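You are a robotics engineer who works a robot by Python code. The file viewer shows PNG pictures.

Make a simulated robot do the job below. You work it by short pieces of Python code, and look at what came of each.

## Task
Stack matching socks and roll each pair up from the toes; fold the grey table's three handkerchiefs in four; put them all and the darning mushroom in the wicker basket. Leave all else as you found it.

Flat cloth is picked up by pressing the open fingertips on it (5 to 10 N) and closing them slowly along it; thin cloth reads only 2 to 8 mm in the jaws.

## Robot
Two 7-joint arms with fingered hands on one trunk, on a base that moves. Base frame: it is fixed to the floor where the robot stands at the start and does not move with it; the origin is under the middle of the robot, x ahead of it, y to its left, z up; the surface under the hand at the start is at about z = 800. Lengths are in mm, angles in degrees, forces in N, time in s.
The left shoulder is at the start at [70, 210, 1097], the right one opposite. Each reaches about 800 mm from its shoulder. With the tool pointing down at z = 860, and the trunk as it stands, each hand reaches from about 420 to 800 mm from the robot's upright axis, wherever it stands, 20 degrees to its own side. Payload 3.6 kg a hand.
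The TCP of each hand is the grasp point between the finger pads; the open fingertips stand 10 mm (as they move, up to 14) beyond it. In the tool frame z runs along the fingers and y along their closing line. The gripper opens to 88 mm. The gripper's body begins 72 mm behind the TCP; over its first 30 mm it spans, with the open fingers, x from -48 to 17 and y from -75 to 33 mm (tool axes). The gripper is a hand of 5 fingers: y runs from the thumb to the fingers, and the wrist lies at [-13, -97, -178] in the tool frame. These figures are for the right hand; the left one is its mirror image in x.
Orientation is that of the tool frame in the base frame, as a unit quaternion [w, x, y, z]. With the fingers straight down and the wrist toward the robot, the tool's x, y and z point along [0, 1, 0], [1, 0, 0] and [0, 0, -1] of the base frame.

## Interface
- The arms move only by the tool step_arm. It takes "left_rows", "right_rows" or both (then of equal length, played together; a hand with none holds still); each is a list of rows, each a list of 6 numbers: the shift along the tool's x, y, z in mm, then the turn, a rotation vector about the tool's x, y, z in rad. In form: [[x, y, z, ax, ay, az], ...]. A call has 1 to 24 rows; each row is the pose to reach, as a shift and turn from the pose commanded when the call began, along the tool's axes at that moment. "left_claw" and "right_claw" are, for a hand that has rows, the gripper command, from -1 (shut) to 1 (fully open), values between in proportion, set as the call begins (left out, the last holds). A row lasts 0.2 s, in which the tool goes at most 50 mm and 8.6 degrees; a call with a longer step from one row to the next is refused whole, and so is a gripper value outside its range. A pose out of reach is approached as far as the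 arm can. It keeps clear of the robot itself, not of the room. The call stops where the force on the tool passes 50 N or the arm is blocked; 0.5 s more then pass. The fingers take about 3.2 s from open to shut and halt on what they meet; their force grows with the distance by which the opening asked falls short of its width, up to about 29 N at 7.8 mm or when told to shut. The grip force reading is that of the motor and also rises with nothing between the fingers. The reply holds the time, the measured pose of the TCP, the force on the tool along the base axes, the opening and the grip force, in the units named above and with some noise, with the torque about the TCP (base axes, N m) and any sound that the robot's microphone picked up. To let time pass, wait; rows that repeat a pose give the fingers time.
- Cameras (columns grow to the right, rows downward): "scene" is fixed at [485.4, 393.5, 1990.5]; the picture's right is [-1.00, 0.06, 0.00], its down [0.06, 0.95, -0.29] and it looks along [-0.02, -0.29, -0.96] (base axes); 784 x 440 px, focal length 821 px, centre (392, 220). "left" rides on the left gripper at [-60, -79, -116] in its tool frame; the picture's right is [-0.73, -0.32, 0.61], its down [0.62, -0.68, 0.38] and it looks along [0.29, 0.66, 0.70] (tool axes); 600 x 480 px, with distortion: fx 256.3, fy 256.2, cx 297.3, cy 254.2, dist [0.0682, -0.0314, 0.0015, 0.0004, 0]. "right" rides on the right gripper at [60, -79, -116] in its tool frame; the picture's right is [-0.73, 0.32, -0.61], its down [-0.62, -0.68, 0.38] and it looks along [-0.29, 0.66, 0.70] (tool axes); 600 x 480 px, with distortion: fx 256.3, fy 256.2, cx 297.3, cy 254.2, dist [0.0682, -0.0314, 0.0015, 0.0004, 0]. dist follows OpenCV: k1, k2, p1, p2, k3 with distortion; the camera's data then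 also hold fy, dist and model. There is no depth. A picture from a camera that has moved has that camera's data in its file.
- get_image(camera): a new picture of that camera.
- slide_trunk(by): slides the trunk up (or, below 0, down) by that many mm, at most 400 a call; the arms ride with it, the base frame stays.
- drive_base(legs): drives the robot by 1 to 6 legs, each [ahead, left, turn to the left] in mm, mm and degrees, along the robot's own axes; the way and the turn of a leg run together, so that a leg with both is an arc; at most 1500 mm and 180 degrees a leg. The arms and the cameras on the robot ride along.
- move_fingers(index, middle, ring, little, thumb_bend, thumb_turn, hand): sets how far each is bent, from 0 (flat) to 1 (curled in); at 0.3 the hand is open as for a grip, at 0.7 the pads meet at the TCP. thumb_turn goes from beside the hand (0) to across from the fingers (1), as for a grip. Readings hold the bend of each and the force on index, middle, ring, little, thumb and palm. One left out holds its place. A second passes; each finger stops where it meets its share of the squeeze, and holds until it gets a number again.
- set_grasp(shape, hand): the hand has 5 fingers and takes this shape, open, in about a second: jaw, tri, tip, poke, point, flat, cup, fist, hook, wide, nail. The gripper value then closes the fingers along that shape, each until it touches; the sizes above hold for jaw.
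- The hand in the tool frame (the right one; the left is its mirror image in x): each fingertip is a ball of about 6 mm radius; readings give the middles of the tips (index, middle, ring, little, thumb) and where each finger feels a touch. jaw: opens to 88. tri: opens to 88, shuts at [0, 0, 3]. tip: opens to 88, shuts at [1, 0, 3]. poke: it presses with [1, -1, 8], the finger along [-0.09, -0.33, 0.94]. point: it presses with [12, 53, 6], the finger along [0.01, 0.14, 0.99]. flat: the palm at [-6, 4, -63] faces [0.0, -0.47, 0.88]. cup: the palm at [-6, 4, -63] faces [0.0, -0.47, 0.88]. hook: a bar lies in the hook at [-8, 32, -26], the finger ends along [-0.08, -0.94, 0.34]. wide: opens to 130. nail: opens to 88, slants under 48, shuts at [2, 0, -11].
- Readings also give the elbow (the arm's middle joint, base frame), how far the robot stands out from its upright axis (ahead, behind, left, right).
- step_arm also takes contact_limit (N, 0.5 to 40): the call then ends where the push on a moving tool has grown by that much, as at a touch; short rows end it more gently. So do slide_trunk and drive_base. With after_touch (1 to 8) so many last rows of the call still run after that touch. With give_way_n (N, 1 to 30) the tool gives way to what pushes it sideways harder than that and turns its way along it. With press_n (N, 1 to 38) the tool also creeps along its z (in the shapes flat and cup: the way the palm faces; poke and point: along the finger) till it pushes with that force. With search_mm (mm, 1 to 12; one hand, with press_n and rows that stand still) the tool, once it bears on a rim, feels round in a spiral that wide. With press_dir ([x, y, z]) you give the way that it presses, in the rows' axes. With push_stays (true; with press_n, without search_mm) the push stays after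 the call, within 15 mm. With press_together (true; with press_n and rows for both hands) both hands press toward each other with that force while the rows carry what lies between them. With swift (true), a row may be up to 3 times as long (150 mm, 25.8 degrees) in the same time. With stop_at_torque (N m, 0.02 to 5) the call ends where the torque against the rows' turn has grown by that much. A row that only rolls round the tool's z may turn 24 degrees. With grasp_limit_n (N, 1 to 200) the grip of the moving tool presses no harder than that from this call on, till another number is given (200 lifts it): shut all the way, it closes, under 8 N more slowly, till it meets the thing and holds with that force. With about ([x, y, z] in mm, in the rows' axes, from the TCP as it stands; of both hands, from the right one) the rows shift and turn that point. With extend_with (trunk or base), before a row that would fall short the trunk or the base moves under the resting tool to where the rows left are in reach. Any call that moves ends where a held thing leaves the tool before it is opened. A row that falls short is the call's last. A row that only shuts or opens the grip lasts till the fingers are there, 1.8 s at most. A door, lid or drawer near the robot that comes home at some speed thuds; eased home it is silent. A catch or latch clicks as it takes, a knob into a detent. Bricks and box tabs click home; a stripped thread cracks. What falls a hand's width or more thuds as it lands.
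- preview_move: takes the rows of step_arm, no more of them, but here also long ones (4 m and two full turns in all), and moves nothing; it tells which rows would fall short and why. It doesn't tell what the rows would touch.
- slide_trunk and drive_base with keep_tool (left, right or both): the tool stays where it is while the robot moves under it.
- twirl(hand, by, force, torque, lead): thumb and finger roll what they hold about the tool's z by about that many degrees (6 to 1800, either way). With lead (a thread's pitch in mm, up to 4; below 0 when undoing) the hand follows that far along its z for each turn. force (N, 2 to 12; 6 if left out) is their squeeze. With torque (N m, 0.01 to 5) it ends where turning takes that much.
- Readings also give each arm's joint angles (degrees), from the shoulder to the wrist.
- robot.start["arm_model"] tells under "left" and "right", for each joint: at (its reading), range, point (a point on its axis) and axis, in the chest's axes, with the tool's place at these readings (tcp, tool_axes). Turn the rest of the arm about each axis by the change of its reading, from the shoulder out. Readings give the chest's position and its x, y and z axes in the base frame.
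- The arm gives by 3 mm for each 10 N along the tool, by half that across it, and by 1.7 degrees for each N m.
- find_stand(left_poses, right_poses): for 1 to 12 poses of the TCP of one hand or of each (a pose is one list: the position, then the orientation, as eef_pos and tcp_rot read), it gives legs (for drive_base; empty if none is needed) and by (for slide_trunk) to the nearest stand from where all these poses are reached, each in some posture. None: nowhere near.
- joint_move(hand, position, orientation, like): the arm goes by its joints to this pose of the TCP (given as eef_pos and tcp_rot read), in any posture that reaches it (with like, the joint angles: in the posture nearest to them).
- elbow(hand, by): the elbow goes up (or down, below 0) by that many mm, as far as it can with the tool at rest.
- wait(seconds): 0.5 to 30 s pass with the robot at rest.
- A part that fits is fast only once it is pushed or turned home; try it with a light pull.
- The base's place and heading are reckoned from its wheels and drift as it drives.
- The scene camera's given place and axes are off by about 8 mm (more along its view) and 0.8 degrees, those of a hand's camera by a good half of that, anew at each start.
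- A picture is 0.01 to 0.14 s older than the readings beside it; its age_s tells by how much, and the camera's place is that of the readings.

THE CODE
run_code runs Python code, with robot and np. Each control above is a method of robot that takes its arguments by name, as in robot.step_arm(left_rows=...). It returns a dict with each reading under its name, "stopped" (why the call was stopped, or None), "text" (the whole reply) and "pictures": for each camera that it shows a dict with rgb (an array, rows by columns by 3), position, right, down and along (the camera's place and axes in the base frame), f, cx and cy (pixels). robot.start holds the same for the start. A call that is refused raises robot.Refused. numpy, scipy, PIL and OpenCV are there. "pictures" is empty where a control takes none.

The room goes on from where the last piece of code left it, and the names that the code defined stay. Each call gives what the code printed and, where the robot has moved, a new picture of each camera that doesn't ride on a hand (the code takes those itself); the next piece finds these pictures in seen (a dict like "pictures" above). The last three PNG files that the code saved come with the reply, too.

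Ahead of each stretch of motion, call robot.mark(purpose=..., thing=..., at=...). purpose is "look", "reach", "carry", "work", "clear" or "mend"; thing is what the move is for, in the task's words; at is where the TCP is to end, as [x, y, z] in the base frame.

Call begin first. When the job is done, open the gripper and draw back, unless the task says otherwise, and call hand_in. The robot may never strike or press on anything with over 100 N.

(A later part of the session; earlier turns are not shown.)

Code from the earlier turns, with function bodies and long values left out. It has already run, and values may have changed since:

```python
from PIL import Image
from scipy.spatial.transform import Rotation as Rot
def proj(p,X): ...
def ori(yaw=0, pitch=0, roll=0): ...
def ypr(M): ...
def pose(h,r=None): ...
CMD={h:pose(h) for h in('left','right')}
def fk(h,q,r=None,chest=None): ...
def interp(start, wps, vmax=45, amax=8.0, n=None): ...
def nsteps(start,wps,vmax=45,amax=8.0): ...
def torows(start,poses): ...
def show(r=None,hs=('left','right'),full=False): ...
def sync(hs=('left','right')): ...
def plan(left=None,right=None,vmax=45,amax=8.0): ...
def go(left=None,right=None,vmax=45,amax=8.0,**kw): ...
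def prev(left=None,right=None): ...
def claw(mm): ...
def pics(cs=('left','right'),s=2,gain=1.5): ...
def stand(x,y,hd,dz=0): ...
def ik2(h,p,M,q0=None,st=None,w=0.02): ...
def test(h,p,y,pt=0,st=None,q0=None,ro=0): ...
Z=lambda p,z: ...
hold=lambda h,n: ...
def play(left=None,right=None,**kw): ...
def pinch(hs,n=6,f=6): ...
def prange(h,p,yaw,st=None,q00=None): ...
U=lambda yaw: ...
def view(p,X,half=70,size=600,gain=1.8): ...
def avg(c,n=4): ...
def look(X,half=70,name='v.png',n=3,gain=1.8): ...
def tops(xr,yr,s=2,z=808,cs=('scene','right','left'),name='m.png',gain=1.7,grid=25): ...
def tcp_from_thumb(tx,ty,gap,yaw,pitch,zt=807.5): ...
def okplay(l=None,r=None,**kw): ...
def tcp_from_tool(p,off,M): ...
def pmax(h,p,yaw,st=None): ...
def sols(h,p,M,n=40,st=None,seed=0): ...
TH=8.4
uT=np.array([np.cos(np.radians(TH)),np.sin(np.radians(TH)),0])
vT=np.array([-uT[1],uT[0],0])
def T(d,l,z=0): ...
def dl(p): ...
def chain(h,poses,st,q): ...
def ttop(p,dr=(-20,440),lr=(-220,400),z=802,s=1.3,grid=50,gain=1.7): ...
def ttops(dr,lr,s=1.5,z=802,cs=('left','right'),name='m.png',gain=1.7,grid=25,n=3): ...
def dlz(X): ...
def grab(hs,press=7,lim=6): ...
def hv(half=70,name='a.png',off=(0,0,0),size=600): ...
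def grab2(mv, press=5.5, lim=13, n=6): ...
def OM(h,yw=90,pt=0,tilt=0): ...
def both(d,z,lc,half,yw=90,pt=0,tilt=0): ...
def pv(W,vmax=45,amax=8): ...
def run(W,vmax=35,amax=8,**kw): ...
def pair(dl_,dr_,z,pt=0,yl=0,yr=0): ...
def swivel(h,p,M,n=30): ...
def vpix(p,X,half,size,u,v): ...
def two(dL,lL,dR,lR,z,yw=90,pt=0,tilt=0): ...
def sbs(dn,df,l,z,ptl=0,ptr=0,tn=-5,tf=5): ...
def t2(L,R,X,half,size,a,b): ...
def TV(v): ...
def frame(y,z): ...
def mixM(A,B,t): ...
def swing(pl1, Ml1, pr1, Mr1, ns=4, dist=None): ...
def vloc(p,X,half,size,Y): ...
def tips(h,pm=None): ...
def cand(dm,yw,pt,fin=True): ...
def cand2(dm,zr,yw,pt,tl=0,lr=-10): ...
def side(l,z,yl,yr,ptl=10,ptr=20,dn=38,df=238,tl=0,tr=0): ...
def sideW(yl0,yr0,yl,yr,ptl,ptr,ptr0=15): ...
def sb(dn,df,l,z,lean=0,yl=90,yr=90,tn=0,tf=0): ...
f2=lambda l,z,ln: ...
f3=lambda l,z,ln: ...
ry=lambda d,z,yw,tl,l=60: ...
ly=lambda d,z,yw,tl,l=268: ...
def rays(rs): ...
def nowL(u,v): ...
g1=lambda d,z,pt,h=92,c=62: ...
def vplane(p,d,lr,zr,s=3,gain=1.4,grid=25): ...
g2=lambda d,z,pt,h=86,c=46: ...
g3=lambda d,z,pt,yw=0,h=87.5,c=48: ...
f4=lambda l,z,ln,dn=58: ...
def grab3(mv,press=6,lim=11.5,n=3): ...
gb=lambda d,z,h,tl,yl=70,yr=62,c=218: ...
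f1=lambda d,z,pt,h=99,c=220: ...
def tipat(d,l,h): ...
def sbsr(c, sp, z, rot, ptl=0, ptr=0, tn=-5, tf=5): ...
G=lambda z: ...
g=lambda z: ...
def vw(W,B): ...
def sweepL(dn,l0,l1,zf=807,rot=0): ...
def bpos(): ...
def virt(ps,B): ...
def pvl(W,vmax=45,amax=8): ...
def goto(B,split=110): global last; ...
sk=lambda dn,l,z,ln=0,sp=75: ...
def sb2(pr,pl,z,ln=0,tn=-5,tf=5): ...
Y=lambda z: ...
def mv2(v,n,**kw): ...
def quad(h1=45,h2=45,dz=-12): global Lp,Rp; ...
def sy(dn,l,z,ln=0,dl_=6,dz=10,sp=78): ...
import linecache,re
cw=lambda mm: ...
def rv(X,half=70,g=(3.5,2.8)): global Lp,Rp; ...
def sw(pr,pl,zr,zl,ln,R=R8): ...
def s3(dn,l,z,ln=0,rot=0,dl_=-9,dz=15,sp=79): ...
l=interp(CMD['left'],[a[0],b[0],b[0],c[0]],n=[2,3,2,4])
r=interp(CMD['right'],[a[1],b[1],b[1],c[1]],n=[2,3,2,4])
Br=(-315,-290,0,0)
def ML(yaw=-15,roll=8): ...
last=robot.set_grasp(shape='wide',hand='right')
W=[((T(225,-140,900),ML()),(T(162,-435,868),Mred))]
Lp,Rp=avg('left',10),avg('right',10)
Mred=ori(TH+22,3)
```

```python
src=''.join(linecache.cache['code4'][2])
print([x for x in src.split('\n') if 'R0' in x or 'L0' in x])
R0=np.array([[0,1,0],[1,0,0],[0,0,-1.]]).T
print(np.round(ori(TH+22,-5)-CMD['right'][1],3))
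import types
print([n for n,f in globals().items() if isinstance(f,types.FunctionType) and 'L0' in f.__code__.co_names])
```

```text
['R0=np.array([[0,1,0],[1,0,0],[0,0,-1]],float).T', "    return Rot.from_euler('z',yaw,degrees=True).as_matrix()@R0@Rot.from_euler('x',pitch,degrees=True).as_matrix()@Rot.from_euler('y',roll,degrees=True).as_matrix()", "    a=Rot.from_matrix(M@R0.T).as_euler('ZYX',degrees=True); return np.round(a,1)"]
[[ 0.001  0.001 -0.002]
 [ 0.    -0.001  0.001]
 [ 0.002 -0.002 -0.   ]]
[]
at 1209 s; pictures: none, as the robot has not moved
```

```python
robot.mark(purpose='reach',thing='red socks and darning mushroom',at=T(164,-434,816).tolist())
Mred=ori(TH+22,3)
W=[((T(225,-140,880),ML()),(T(166,-433,840),ori(TH+22,0))),((T(225,-140,864),ML()),(T(166,-433,816),Mred))]
run(W,vmax=14,rc=cw(116))
l=hold('left',13); r=interp(CMD['right'],[(T(166,-433,816),Mred),(T(163,-434.5,816),Mred)],n=[6,7])
okplay(l,r,lc=-1,rc=cw(56),grasp_limit_n=8)
show(full=True)
Lp,Rp=avg('left',10),avg('right',10)
Image.fromarray(np.hstack([view(Lp,CMD['left'][0],70,650,2.4),view(Rp,CMD['right'][0]+[0,0,10],75,650,3.2)])).save('v.png')
```

```text
t 1214.6 stopped None
  left [578.6 194.9 864.2] ypr [-6.7 -0.1  7.9] F [-0.8, 0.2, 0.4] gap 47.1 gf 7.4 ff [2.5, 4.6, 0.0, 0.1, 6.8, 0.1] q [72, 43, -98, 105, 32, -59, 64]
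    tips [[-7.1, 38.4, 4.3], [7.6, 26.8, 2.3], [22.1, -4.2, -55.2], [31.2, -5.0, -58.8], [-0.9, -25.5, 2.5]] bend [0.4, 0.51, 1.0, 1.0, 0.52, 1.0] elbow [303.0, 411.0, 1134.0]
  right [ 560.  -105.7  815.6] ypr [30.5  3.2  0.3] F [1.0, 0.2, 1.3] gap 33.4 gf 0.0 ff [0.0, 0.1, 0.1, 0.1, 0.0, 0.0] q [72, 49, -110, 109, 32, -44, 67]
    tips [[4.8, 22.4, 3.1], [-8.8, 21.6, 3.4], [-23.1, 17.1, -0.4], [-36.2, 18.3, -10.5], [0.2, -24.4, 2.2]] bend [0.55, 0.56, 0.61, 0.61, 0.54, 1.0] elbow [403.0, -405.0, 1137.0]
at 1215 s; pictures: scene, v.png
```

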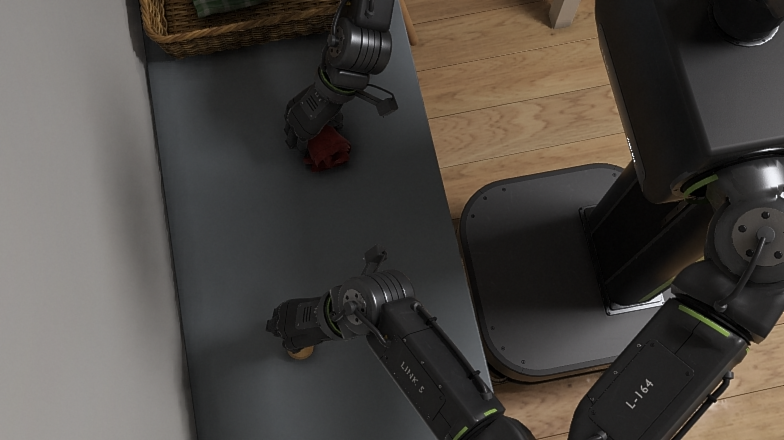

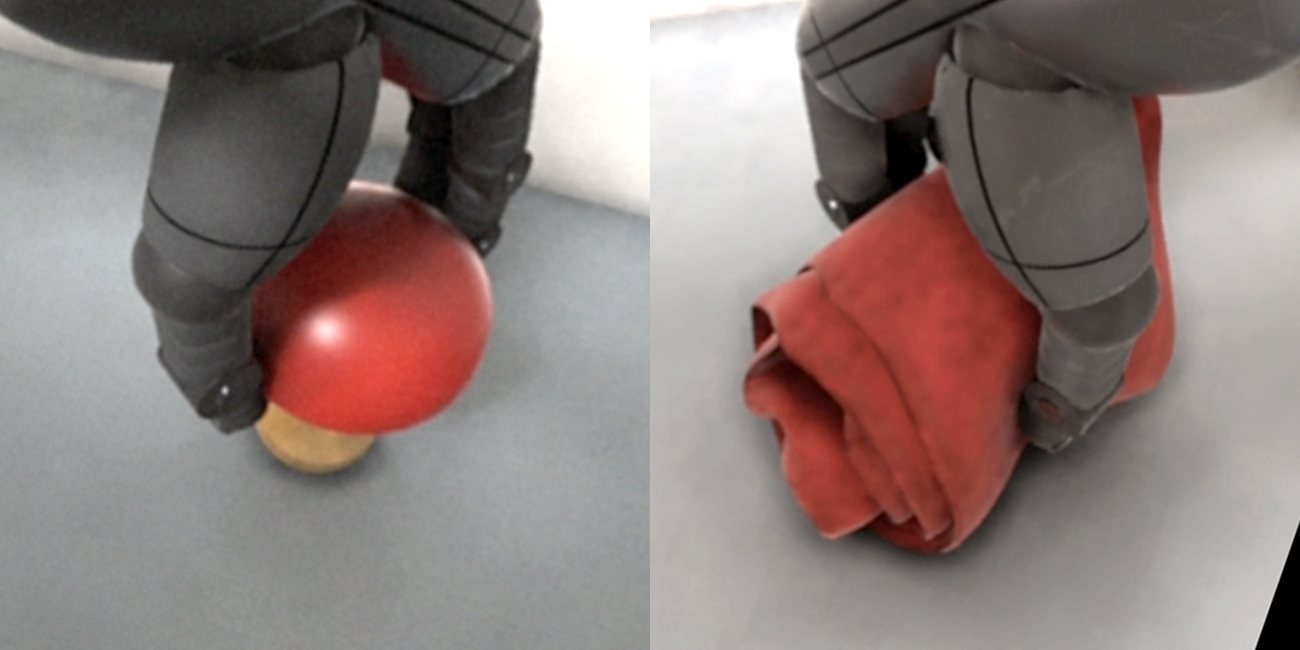

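```python
robot.mark(purpose='carry',thing='red socks and darning mushroom',at=T(164,-434,1010).tolist())
okplay(hold('left',2)+interp(CMD['left'],[(CMD['left'][0]+[0,0,25],CMD['left'][1])],n=[4]),hold('right',2)+interp(CMD['right'],[(CMD['right'][0]+[0,0,28],CMD['right'][1])],n=[4]))
show(full=True)
Lp,Rp=avg('left',10),avg('right',10)
Image.fromarray(np.hstack([view(Lp,CMD['left'][0],70,650,2.4),view(Rp,CMD['right'][0]+[0,0,0],80,650,3.2)])).save('v.png')
```

```text
t 1216.8 stopped None
  left [578.7 194.7 889.6] ypr [-6.7 -0.3  7.9] F [-0.3, 0.4, -0.7] gap 46.4 gf 7.9 ff [2.3, 4.8, 0.0, 0.0, 6.9, 0.1] q [74, 44, -97, 107, 36, -62, 62]
    tips [[-7.1, 38.4, 4.3], [7.6, 26.8, 2.3], [22.1, -4.2, -55.2], [31.2, -5.0, -58.8], [0.7, -24.5, 1.6]] bend [0.41, 0.51, 1.0, 1.0, 0.53, 1.0] elbow [302.0, 415.0, 1145.0]
  right [ 559.6 -105.6  843.2] ypr [30.1  3.5 -0.1] F [1.1, -0.2, 0.3] gap 27.0 gf 0.2 ff [0.0, 0.0, 0.0, 0.0, 0.1, 0.0] q [77, 50, -110, 113, 35, -48, 66]
    tips [[5.0, 20.3, 4.2], [-9.2, 20.0, 4.4], [-23.3, 13.7, 0.2], [-36.4, 14.6, -9.5], [-0.3, -22.6, 2.8]] bend [0.57, 0.57, 0.63, 0.63, 0.56, 1.0] elbow [405.0, -410.0, 1154.0]
at 1218 s; pictures: scene, v.png
```

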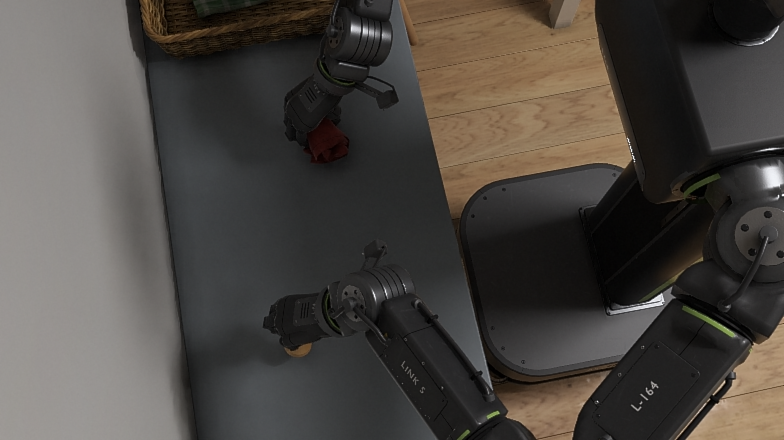

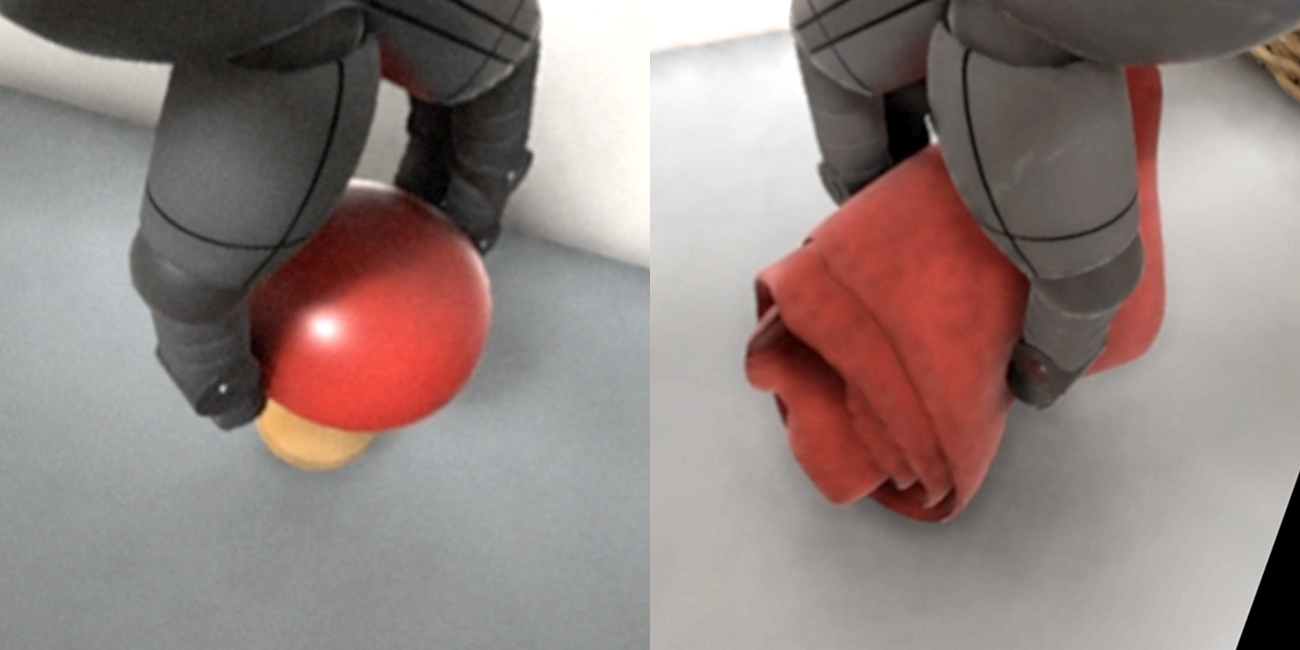

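```python
Bcur=bpos(); B=(-312,-570,0,0)
tg=virt((T(170,-735,1000),ori(TH+20,0)),B)
W=[((T(220,-142,940),ML()),(T(166,-436,900),ori(TH+22,2))),((T(190,-175,1000),ML()),tg)]
print(pvl(W))
run(W,vmax=22)
show(full=True)
Lp,Rp,Sp=avg('left',10),avg('right',10),avg('scene',8)
Xl=CMD['left'][0]+[0,0,-25]; Xr=CMD['right'][0]+[0,0,-10]
Image.fromarray(np.vstack([np.hstack([view(Lp,Xl,70,600,2.4),view(Sp,Xl,70,600,2.6)]),np.hstack([view(Lp,Xr,90,600,2.8),view(Rp,Xr,90,600,3.0)])])).save('v.png')
```

```text
(5, ['every row is in reach'])
t 1219.8 stopped None
  left [548.6 154.7 999.8] ypr [-6.6  0.2  7.9] F [-0.1, 0.7, -0.8] gap 46.4 gf 7.9 ff [2.5, 4.8, 0.0, 0.0, 6.9, 0.0] q [94, 43, -101, 120, 50, -72, 69]
    tips [[-7.1, 38.4, 4.3], [7.6, 26.8, 2.3], [22.1, -4.2, -55.2], [31.2, -5.0, -58.8], [0.7, -24.5, 1.6]] bend [0.41, 0.51, 1.0, 1.0, 0.53, 1.0] elbow [317.0, 412.0, 1225.0]
  right [ 564.3 -120.  1000.6] ypr [28.2 -0.1  0.1] F [0.6, -0.1, 0.3] gap 24.3 gf 0.7 ff [0.0, 0.0, 0.0, 0.0, 0.0, 0.0] q [97, 59, -105, 126, 56, -58, 58]
    tips [[5.4, 17.8, 3.6], [-8.8, 17.4, 3.3], [-22.9, 12.9, -0.1], [-36.3, 12.5, -10.3], [0.3, -21.0, 3.3]] bend [0.6, 0.6, 0.65, 0.65, 0.58, 1.0] elbow [379.0, -447.0, 1227.0]
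at 1220 s; pictures: scene, v.png
```

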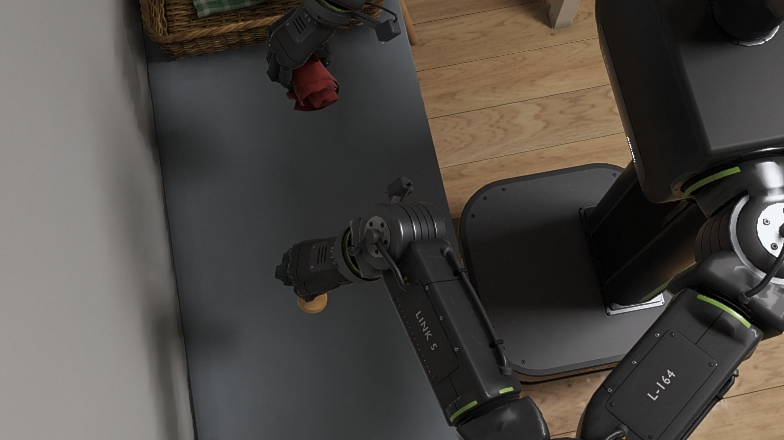

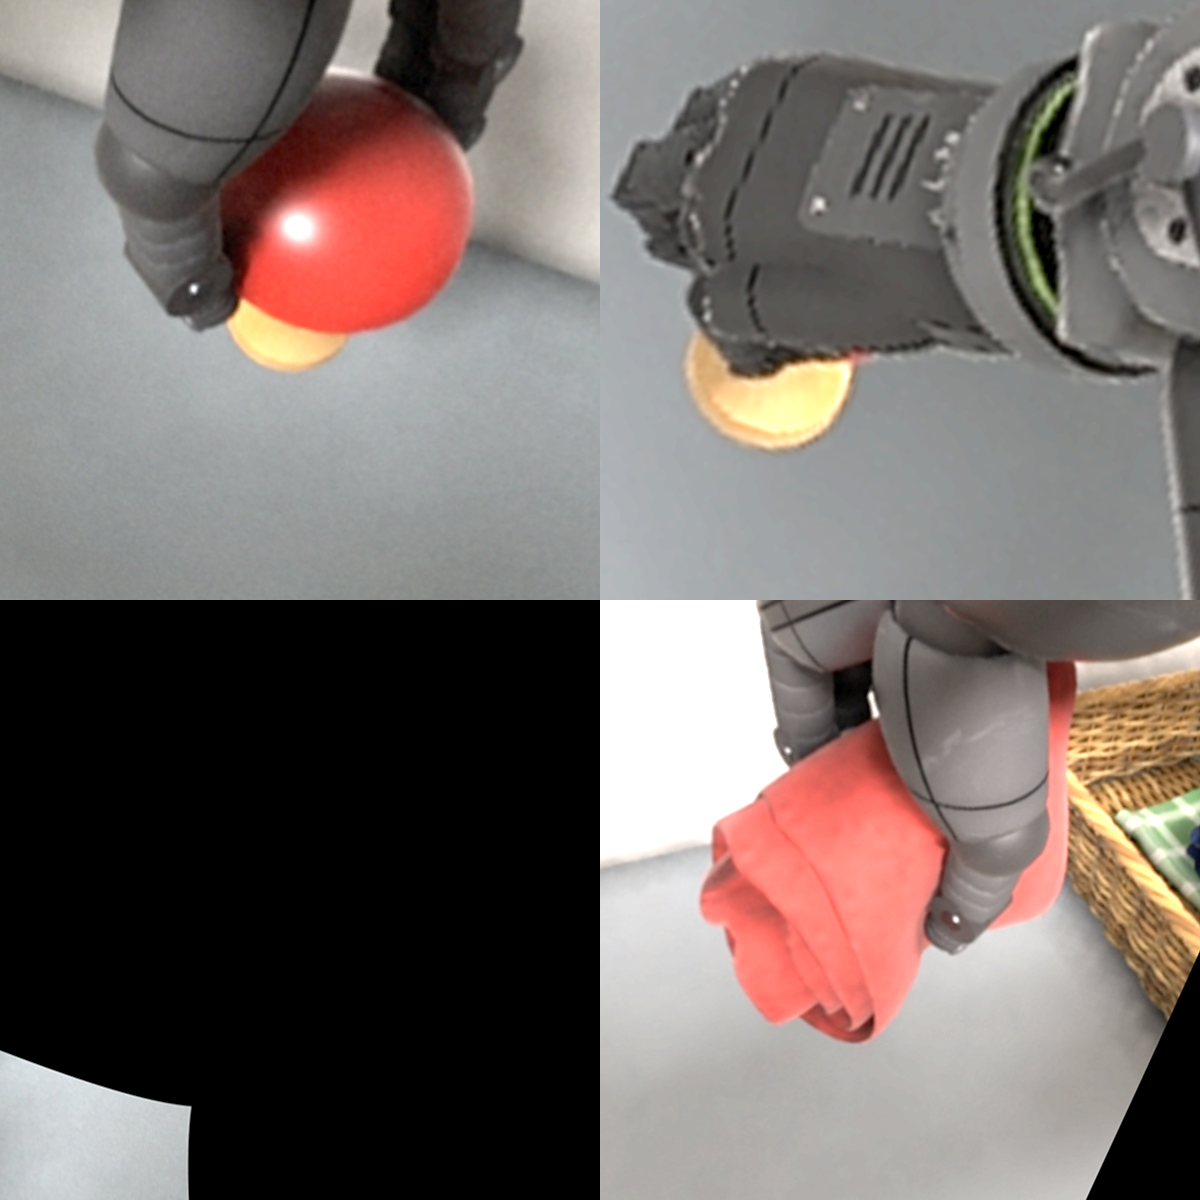

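```python
def ray(p,uv):
    # numeric inverse of proj
    from scipy.optimize import least_squares
    o=np.array(p['position']); a=np.array(p['along']); r=np.array(p['right']); d=np.array(p['down'])
    f=lambda x: proj(p,(o+a*200+r*x[0]+d*x[1])[None])[0]-np.array(uv)
    x=least_squares(f,[0,0]).x; v=a*200+r*x[0]+d*x[1]; return o,v/np.linalg.norm(v)
o,v=ray(Sp,(308.5,328.5)); c=o+v*(866-o[2])/v[2]; offs=T(225,-140,866)-c; print('scene offset',offs.round(1))
os_,vs=ray(Sp,vpix(Sp,Xl,70,600,170,372)); os_=os_+offs
ol,vl=ray(Lp,vpix(Lp,Xl,70,600,287,318))
A=np.c_[vl,-vs]; t=np.linalg.lstsq(A,os_-ol,rcond=None)[0]; F1=ol+vl*t[0]; F2=os_+vs*t[1]
pL,MLc=CMD['left']
print('t',t,'foot',MLc.T@(F1-pL),MLc.T@(F2-pL), 'ref',np.linalg.norm(Xl-ol))
# fit the cap (ellipsoid) and foot (disc) to the outline in the left picture
big=view(Lp,Xl,70,1200,2.0); Image.fromarray(big[100:800,350:1050]).save('v.png')
```

```text
scene offset [-11.1  -2.8   0. ]
t [ 211.47882876 1076.82957771] foot [ 9.00229196 13.11147566 61.3789922 ] [ 7.99689747 14.96458011 60.8108775 ] ref 171.09511974337553
at 1220 s; pictures: v.png
```

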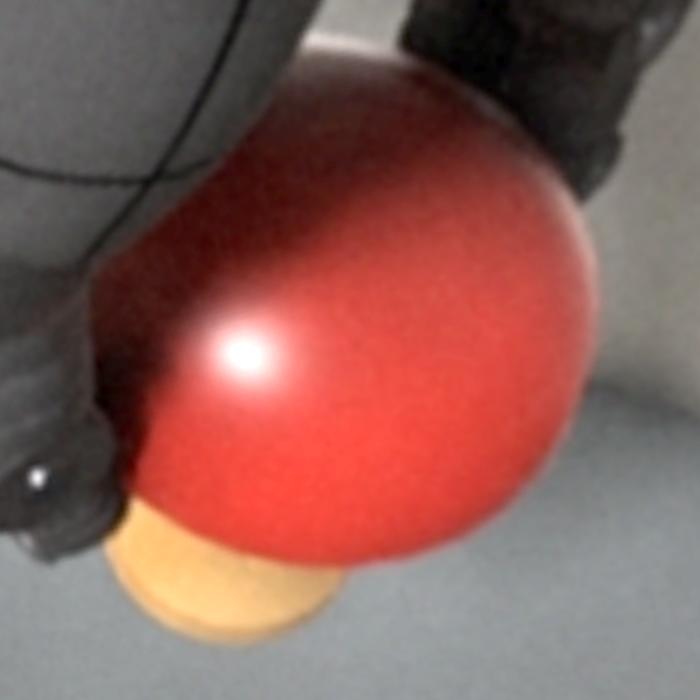

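```python
from scipy.optimize import least_squares
cap=[(320,35),(400,45),(500,105),(580,205),(598,300),(580,400),(520,490),(440,545),(340,566),(240,552),(170,520),(133,497)]
foot=[(105,545),(130,595),(180,630),(240,644),(300,620),(347,575)]
rc_=[ray(Lp,vpix(Lp,Xl,70,1200,u+350,v+100))[1] for u,v in cap]; rf_=[ray(Lp,vpix(Lp,Xl,70,1200,u+350,v+100))[1] for u,v in foot]
def res(x,a=29.5,c=15,rf=18.3,Lm=64.5):
    C=pL+MLc@x[:3]; ax=MLc@np.array([x[3],x[4],1.]); ax/=np.linalg.norm(ax)
    S=(np.eye(3)-np.outer(ax,ax))/a+np.outer(ax,ax)/c
    out=[]
    for v in rc_:
        o2=S@(ol-C); v2=S@v; v2/=np.linalg.norm(v2); out.append((np.linalg.norm(o2-v2*(o2@v2))-1)*a)
    Fc=C+ax*Lm
    for v in rf_:
        t=((Fc-ol)@ax)/(v@ax); out.append(np.linalg.norm(ol+v*t-Fc)-rf)
    return out
for a in (29,29.5,30):
    s=least_squares(lambda x:res(x,a=a),[-4,5,-3,0.2,0.15]); x=s.x
    ax=np.array([x[3],x[4],1]);ax/=np.linalg.norm(ax)
    axw=MLc@ax
    print(a,x.round(2),'rms',np.sqrt(np.mean(s.fun**2)).round(2),'foot',(x[:3]+64.5*ax).round(1),'tilt',np.degrees(np.arccos(-axw[2])).round(1),'foot dir (d,l)',(axw@uT).round(2),(axw@vT).round(2))
```

```text
29 [-2.95  5.23 -8.16  0.18  0.12] rms 0.29 foot [ 8.4 12.8 54.9] tilt 19.2 foot dir (d,l) 0.19 0.27
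29.5 [-2.14  6.23 -6.89  0.17  0.11] rms 0.3 foot [ 8.8 13.4 56.3] tilt 18.7 foot dir (d,l) 0.18 0.26
30 [-1.34  7.21 -5.65  0.17  0.11] rms 0.31 foot [ 9.2 13.9 57.6] tilt 18.2 foot dir (d,l) 0.17 0.26
at 1220 s; pictures: none, as the robot has not moved
```

```python
mu_ax=np.array([0.17,0.11,1.]); mu_ax/=np.linalg.norm(mu_ax); mu_cap=np.array([-2,6.3,-6]); mu_foot=np.array([8.8,13.6,58.])
robot.mark(purpose='carry',thing='red socks',at=T(118,-748,842).tolist())
goto(B)
show()
Rp=avg('right',10)
Image.fromarray(ttop(Rp,(10,380),(-880,-600),826,2.3,25,2.4)).save('m.png')
Image.fromarray(view(Rp,CMD['right'][0],90,600,2.4)).save('v.png')
```

```text
[[4.5, -288.2, 0.2]]
None [-3.136e+02 -5.740e+02 -1.000e-01]
t 1228.9 stopped None
  left [ 593.8 -135.5 1000.2] ypr [-6.6  0.3  7.9] F [-0.7, 0.3, -0.1] gap 46.4 gf 7.9 ff [2.4, 4.8, 0.0, 0.0, 6.9, 0.0] q [94, 43, -101, 120, 51, -72, 68]
  right [ 609.  -410.3 1000.2] ypr [28.3 -0.1  0.2] F [0.7, -0.5, 0.0] gap 24.3 gf 0.4 ff [0.0, 0.0, 0.1, 0.0, 0.0, 0.0] q [97, 60, -105, 126, 56, -58, 58]
at 1229 s; pictures: scene, m.png, v.png
```

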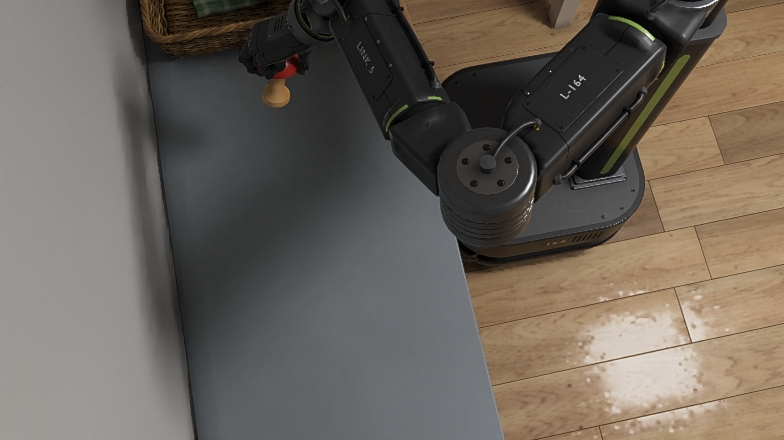

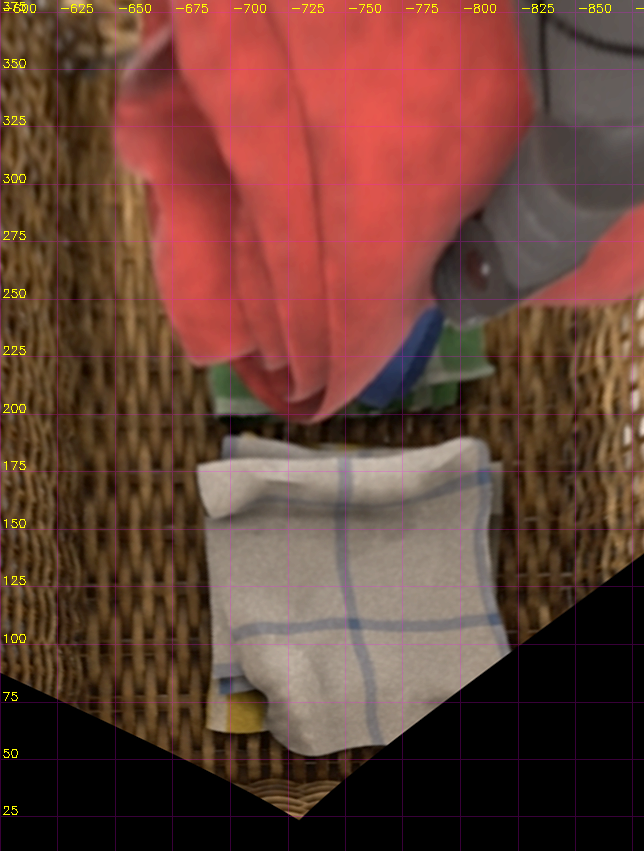

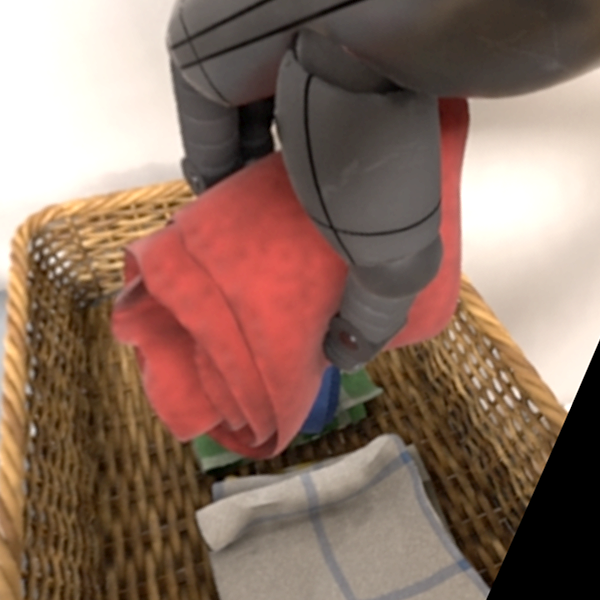

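```python
r=interp(CMD['right'],[(T(136,-748,915),ori(TH+16,0)),(T(130,-750,868),ori(TH+15,2)),(T(116,-753,852),ori(TH+15,4)),(T(116,-753,842),ori(TH+15,9))],n=[3,3,3,2])
okplay(None,r)
show(hs=('right',))
Rp=avg('right',10)
Image.fromarray(view(Rp,CMD['right'][0],90,700,2.8)).save('v.png')
```

```text
t 1231.5 stopped None
  right [ 559.5 -425.2  843. ] ypr [23.4  8.9 -0.1] F [0.2, -0.2, 0.8] gap 24.3 gf 0.5 ff [0.1, 0.1, 0.0, 0.0, 0.1, 0.0] q [77, 55, -112, 121, 36, -55, 72]
at 1232 s; pictures: scene, v.png
```

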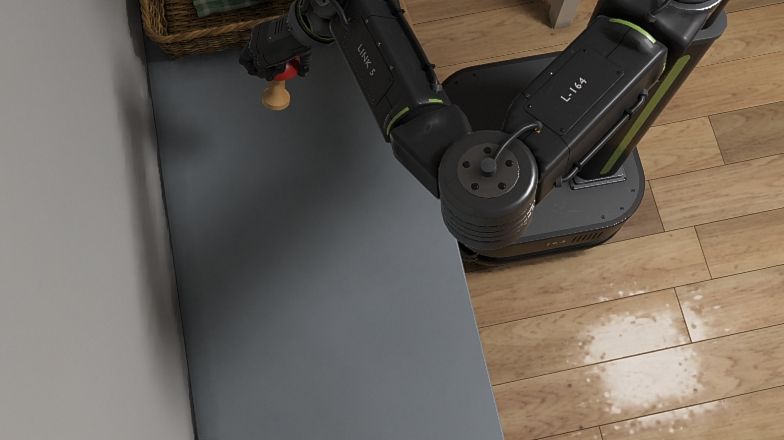

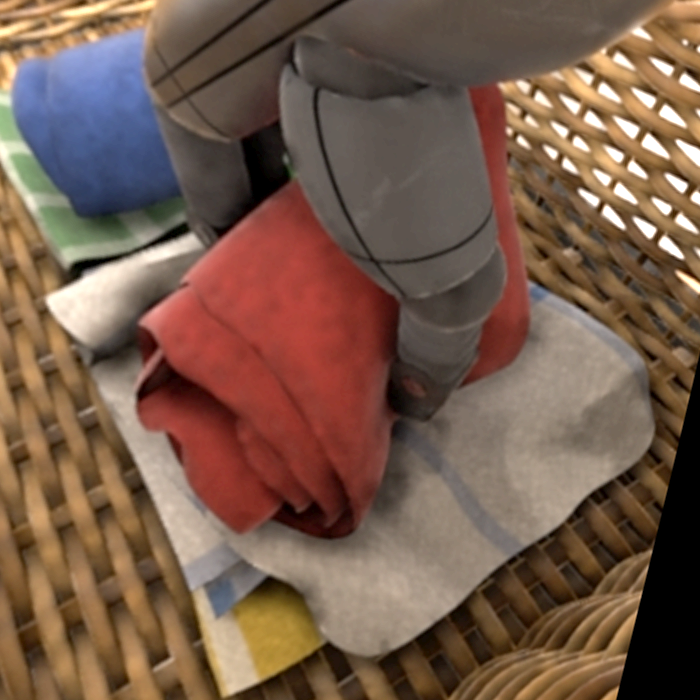

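```python
robot.mark(purpose='clear',thing='red socks',at=T(110,-760,950).tolist())
r=interp(CMD['right'],[(T(118,-752,841),ori(TH+15,9)),(T(124,-751,843),ori(TH+15,7)),(T(120,-752,849),ori(TH+15,3))],n=[2,5,6])
okplay(None,r,rc=cw(100))
show(hs=('right',))
Rp=avg('right',10)
Image.fromarray(view(Rp,T(118,-752,845),90,700,2.8)).save('v.png')
```

```text
t 1234.8 stopped None
  right [ 563.7 -427.1  848.5] ypr [23.4  3.1 -0. ] F [0.6, 0.2, 0.3] gap 99.6 gf 0.0 ff [0.0, 0.1, 0.0, 0.0, 0.0, 0.1] q [76, 58, -112, 124, 27, -54, 77]
at 1235 s; pictures: scene, v.png
```

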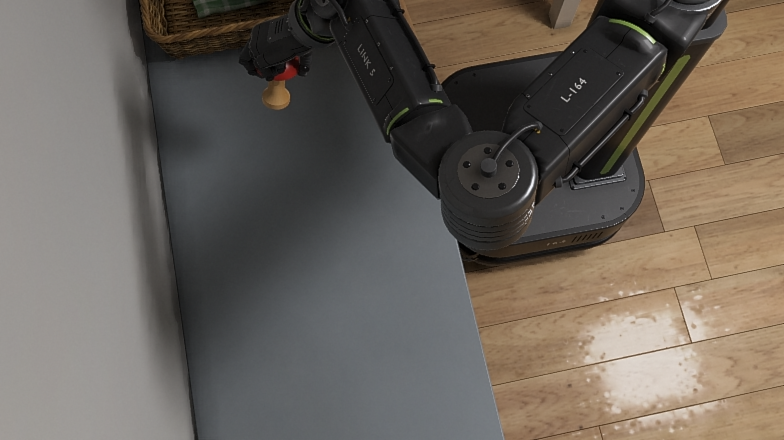

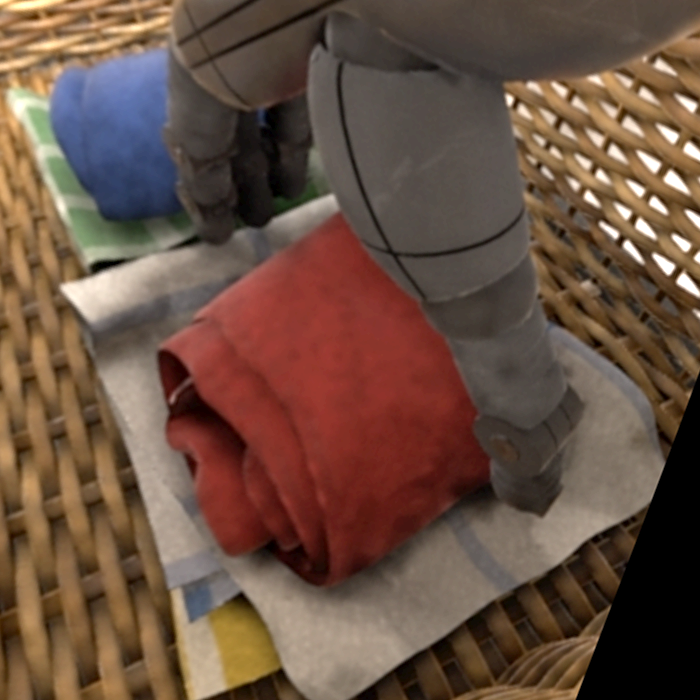

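```python
def Mup(yaw=-22,res_l=4.0):
    M=ori(TH+yaw,0); a=M@mu_ax; w=TV([0,np.sin(np.radians(res_l)),-np.cos(np.radians(res_l))])
    c=np.cross(a,w); return Rot.from_rotvec(c/np.linalg.norm(c)*np.arcsin(np.linalg.norm(c))).as_matrix()@M
Mm=Mup()
fp=lambda d,l,z:(T(d,l,z)-Mm@mu_foot,Mm)
tg=fp(118,-661,822); print(dlz(tg[0]),dlz(tg[0]+Mm@mu_cap),ypr(Mm))
for nm,q in dict(thumbIP=[0,-55,-22],little=[42,32,-45],ring=[28,44,-40],midPIP=[15,55,-35]).items(): print(nm,dlz(fp(118,-661,806)[0]+Mm@np.array(q)))
W=[(CMD['left'],(T(116,-753,905),ori(TH+15,2))),((T(160,-520,998),ML(-18,2)),(T(100,-790,975),ori(TH+15,0))),(fp(120,-655,918),(T(60,-850,1010),ori(TH+15,0))),(fp(118,-663,870),(T(60,-850,1010),ori(TH+15,0)))]
t=pvl(W+[(fp(118,-661,802),W[-1][1])]);print(t)
if 'every' in t[1][0]:
    robot.mark(purpose='carry',thing='darning mushroom',at=fp(118,-661,806)[0].tolist())
    run(W,vmax=28)
    show()
    Lp=avg('left',10)
    Image.fromarray(np.hstack([view(Lp,T(118,-665,850),100,650,2.8),ttop(Lp,(20,240),(-800,-580),808,2.955,25,2.8)[:650]])).save('v.png')
```

```text
[ 111.7 -661.5  881.9] [ 117.8 -665.4  887.2] [-13.3   7.7  -5.9]
thumbIP [  64.7 -640.3  894.9]
little [ 163.4 -632.1  901.7]
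ring [ 168.7 -649.8  896.6]
midPIP [ 173.4 -666.1  891.5]
(12, ['right hand would fall short: row 8, 9, 10, 11, 12 (row 8: joint 4 at its end (1 is at the shoulder); short by 21.0 mm and 0.0 degrees; the last pose is in reach with the trunk moved by 50.0 mm; with extend_with the robot looks for a place from which the rows a'])
at 1235 s; pictures: scene
```

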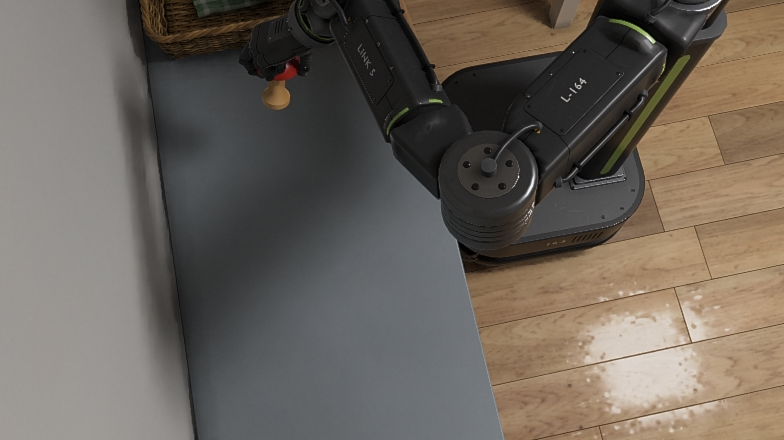

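```python
Rr=(T(125,-865,985),ori(TH+15,0))
W=[(CMD['left'],(T(116,-753,905),ori(TH+15,2))),((T(160,-520,998),ML(-18,2)),(T(120,-800,970),ori(TH+15,0))),(fp(120,-655,918),Rr),(fp(118,-663,870),Rr),(fp(118,-661,830),Rr)]
t=pvl(W+[(fp(118,-661,802),W[-1][1])]);print(t)
if 'every' in t[1][0]:
    robot.mark(purpose='carry',thing='darning mushroom',at=fp(118,-661,806)[0].tolist())
    run(W[:-1],vmax=28)
    show()
    Lp=avg('left',10)
    Image.fromarray(np.hstack([view(Lp,T(118,-665,850),100,650,2.8),ttop(Lp,(20,240),(-800,-580),808,2.955,25,2.8)[:650]])).save('v.png')
```

```text
(12, ['every row is in reach'])
t 1238.3 stopped None
  left [ 542.3 -338.8  929.6] ypr [-13.4   7.7  -5.9] F [0.1, 0.2, -0.5] gap 45.2 gf 8.7 ff [2.6, 3.9, 0.0, 0.0, 6.3, 0.0] q [87, 14, -105, 110, 52, -66, 88]
  right [ 584.7 -537.9  984.9] ypr [23.4 -0.1 -0.1] F [0.8, -0.2, 0.4] gap 99.6 gf 0.1 ff [0.0, 0.1, 0.1, 0.0, 0.0, 0.0] q [96, 85, -107, 131, 59, -51, 42]
at 1238 s; pictures: scene, v.png
```

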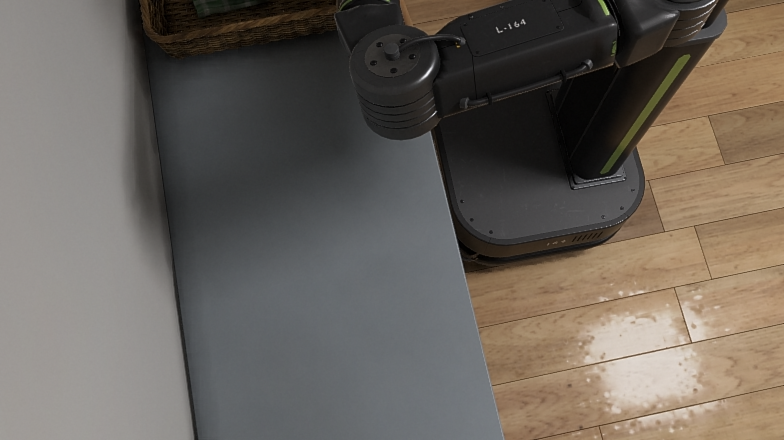

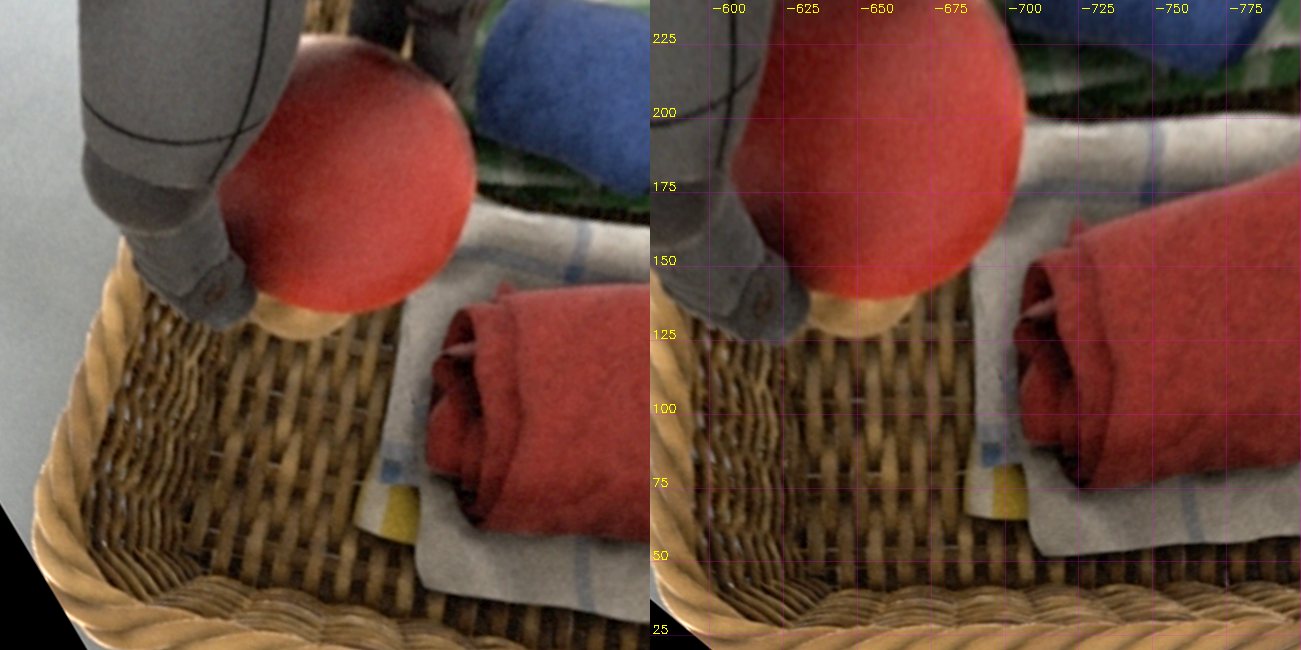

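```python
pL,MLc=pose('left'); Xl=pL+[0,0,-25]; Lp=avg('left',12); ol=np.array(Lp['position'])
big=view(Lp,Xl,70,1200,2.8); Image.fromarray(big[100:800,300:1000]).save('v.png')
print(last['left_fingertips'])
```

```text
[[-7.8, 37.9, 2.8], [7.1, 25.6, 3.4], [22.1, -4.2, -55.2], [31.2, -5.0, -58.8], [1.3, -23.2, 2.5]]
at 1238 s; pictures: v.png
```

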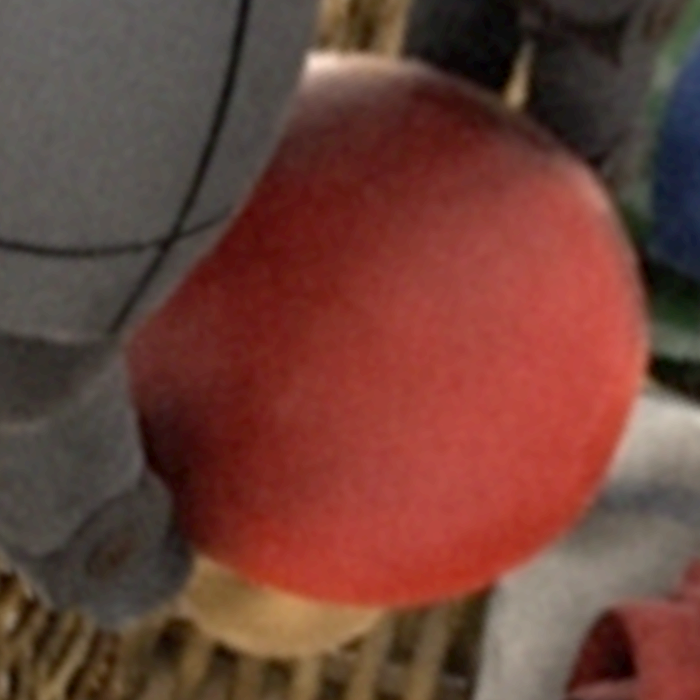

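```python
cap=[(320,52),(400,60),(500,100),(600,180),(640,270),(648,350),(630,440),(580,520),(490,585),(390,607),(290,597),(200,556)]
foot=[(185,610),(230,645),(290,660),(350,642),(385,612)]
rc_=[ray(Lp,vpix(Lp,Xl,70,1200,u+300,v+100))[1] for u,v in cap]; rf_=[ray(Lp,vpix(Lp,Xl,70,1200,u+300,v+100))[1] for u,v in foot]
for a in (29.5,30,30.5):
    s=least_squares(lambda x:res(x,a=a),[-4,5,-3,0.2,0.15]); x=s.x
    ax=np.array([x[3],x[4],1]);ax/=np.linalg.norm(ax); axw=MLc@ax
    print(a,x.round(2),'rms',np.sqrt(np.mean(s.fun**2)).round(2),'foot',(x[:3]+64.5*ax).round(1),'tilt',np.degrees(np.arccos(-axw[2])).round(1),'foot dir (d,l)',(axw@uT).round(2),(axw@vT).round(2))
```

```text
29.5 [-2.5   6.48 -6.81  0.27  0.14] rms 0.21 foot [14.4 15.3 54.8] tilt 9.3 foot dir (d,l) 0.06 0.15
30 [-1.67  7.56 -5.46  0.27  0.14] rms 0.22 foot [14.9 15.9 56.3] tilt 9.0 foot dir (d,l) 0.06 0.15
30.5 [-0.84  8.61 -4.14  0.26  0.13] rms 0.22 foot [15.4 16.5 57.8] tilt 8.7 foot dir (d,l) 0.05 0.14
at 1238 s; pictures: none, as the robot has not moved
```

```python
mu_ax=np.array([0.27,0.14,1.]); mu_ax/=np.linalg.norm(mu_ax); mu_cap=np.array([-1.7,7.5,-5.5]); mu_foot=np.array([15,16,57.])
Mm=Mup(-24,3.5)
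for nm,q in dict(thumbIP=[0,-55,-22],little=[42,32,-45],cap=mu_cap).items(): print(nm,dlz(fp(116,-664,806)[0]+Mm@np.array(q)))
l=interp(CMD['left'],[fp(116,-664,845),fp(116,-664,817)],n=[2,2])
okplay(l,None)
l=interp(CMD['left'],[fp(116,-664,797)],n=[10])
okplay(l,None,contact_limit=3)
show(hs=('left',),full=True)
pL,MLc=pose('left'); print('foot at',dlz(pL+MLc@mu_foot))
Lp=avg('left',10)
Image.fromarray(view(Lp,T(116,-665,850),80,700,3.0)).save('v.png')
```

```text
thumbIP [  64.3 -639.1  896.7]
little [ 163.5 -633.3  896.5]
cap [ 116.3 -667.9  871.1]
STOP stopped in row 10 (left hand): the held thing left the tool; the commanded pose is now the measured one
t 1241.8 stopped stopped in row 10 (left hand): the held thing left the tool; the commanded pose is now the measured one
  left [ 539.5 -341.   859.2] ypr [-15.4   8.9 -12.1] F [-0.5, 1.0, 0.3] gap 28.1 gf 0.0 ff [0.1, 0.0, 0.1, 0.0, 0.0, 0.0] q [78, 15, -109, 104, 44, -55, 88]
    tips [[-6.6, 28.8, 2.6], [7.8, 17.2, 3.0], [20.4, -6.7, -48.3], [30.1, -6.6, -53.2], [-0.1, -15.9, 1.9]] bend [0.5, 0.59, 0.96, 0.97, 0.61, 1.0] elbow [433.0, -3.0, 1142.0]
foot at [ 115.9 -664.2  798.6]
at 1243 s; pictures: scene, v.png
```

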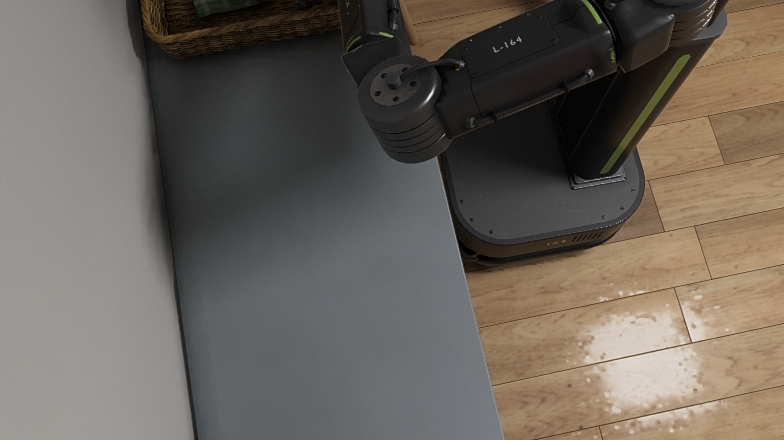

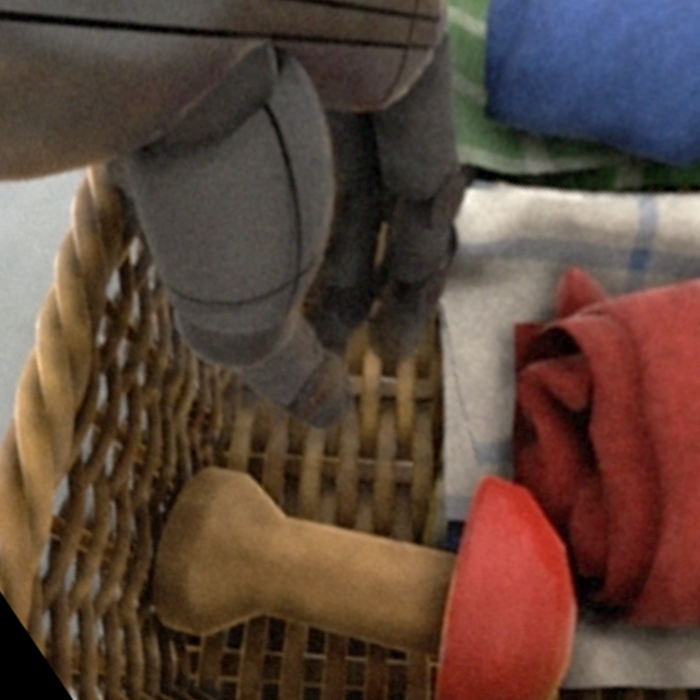

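```python
print([x for x in last['text'].split('\n') if 'sound' in x.lower() or 'heard' in x.lower()])
robot.mark(purpose='clear',thing='darning mushroom',at=T(125,-655,960).tolist())
pL,MLc=CMD['left']
l=interp(CMD['left'],[(pL+TV([3,-3,50]),MLc),(T(125,-650,965),ML(-20,0))],n=[3,3])
okplay(l,None,lc=claw(50))
show()
Lp,Rp=avg('left',12),avg('right',10)
print(dlz(np.array(Lp['position'])),dlz(np.array(Rp['position'])))
Image.fromarray(np.hstack([view(p,T(95,-710,835),100,700,2.6) for p in (Lp,Rp)])).save('v.png')
Image.fromarray(np.hstack([ttop(p,(10,380),(-880,-600),826,2.3,25,2.4) for p in (Lp,Rp)])).save('m.png')
```

```text
[]
t 1245.6 stopped None
  left [ 552.9 -323.7  964.4] ypr [-11.4  -0.1  -0.2] F [0.1, 0.1, -0.1] gap 50.9 gf 0.1 ff [0.0, 0.1, 0.0, 0.1, 0.0, 0.0] q [96, 13, -108, 115, 49, -71, 95]
  right [ 584.9 -537.7  984.9] ypr [23.4 -0.1 -0.1] F [0.6, 0.0, 0.6] gap 99.6 gf 0.1 ff [0.0, 0.0, 0.0, 0.0, 0.0, 0.0] q [97, 85, -107, 131, 60, -52, 42]
[  30.5 -677.7 1081.2] [  33.2 -828.1 1101.6]
at 1246 s; pictures: scene, v.png, m.png
```

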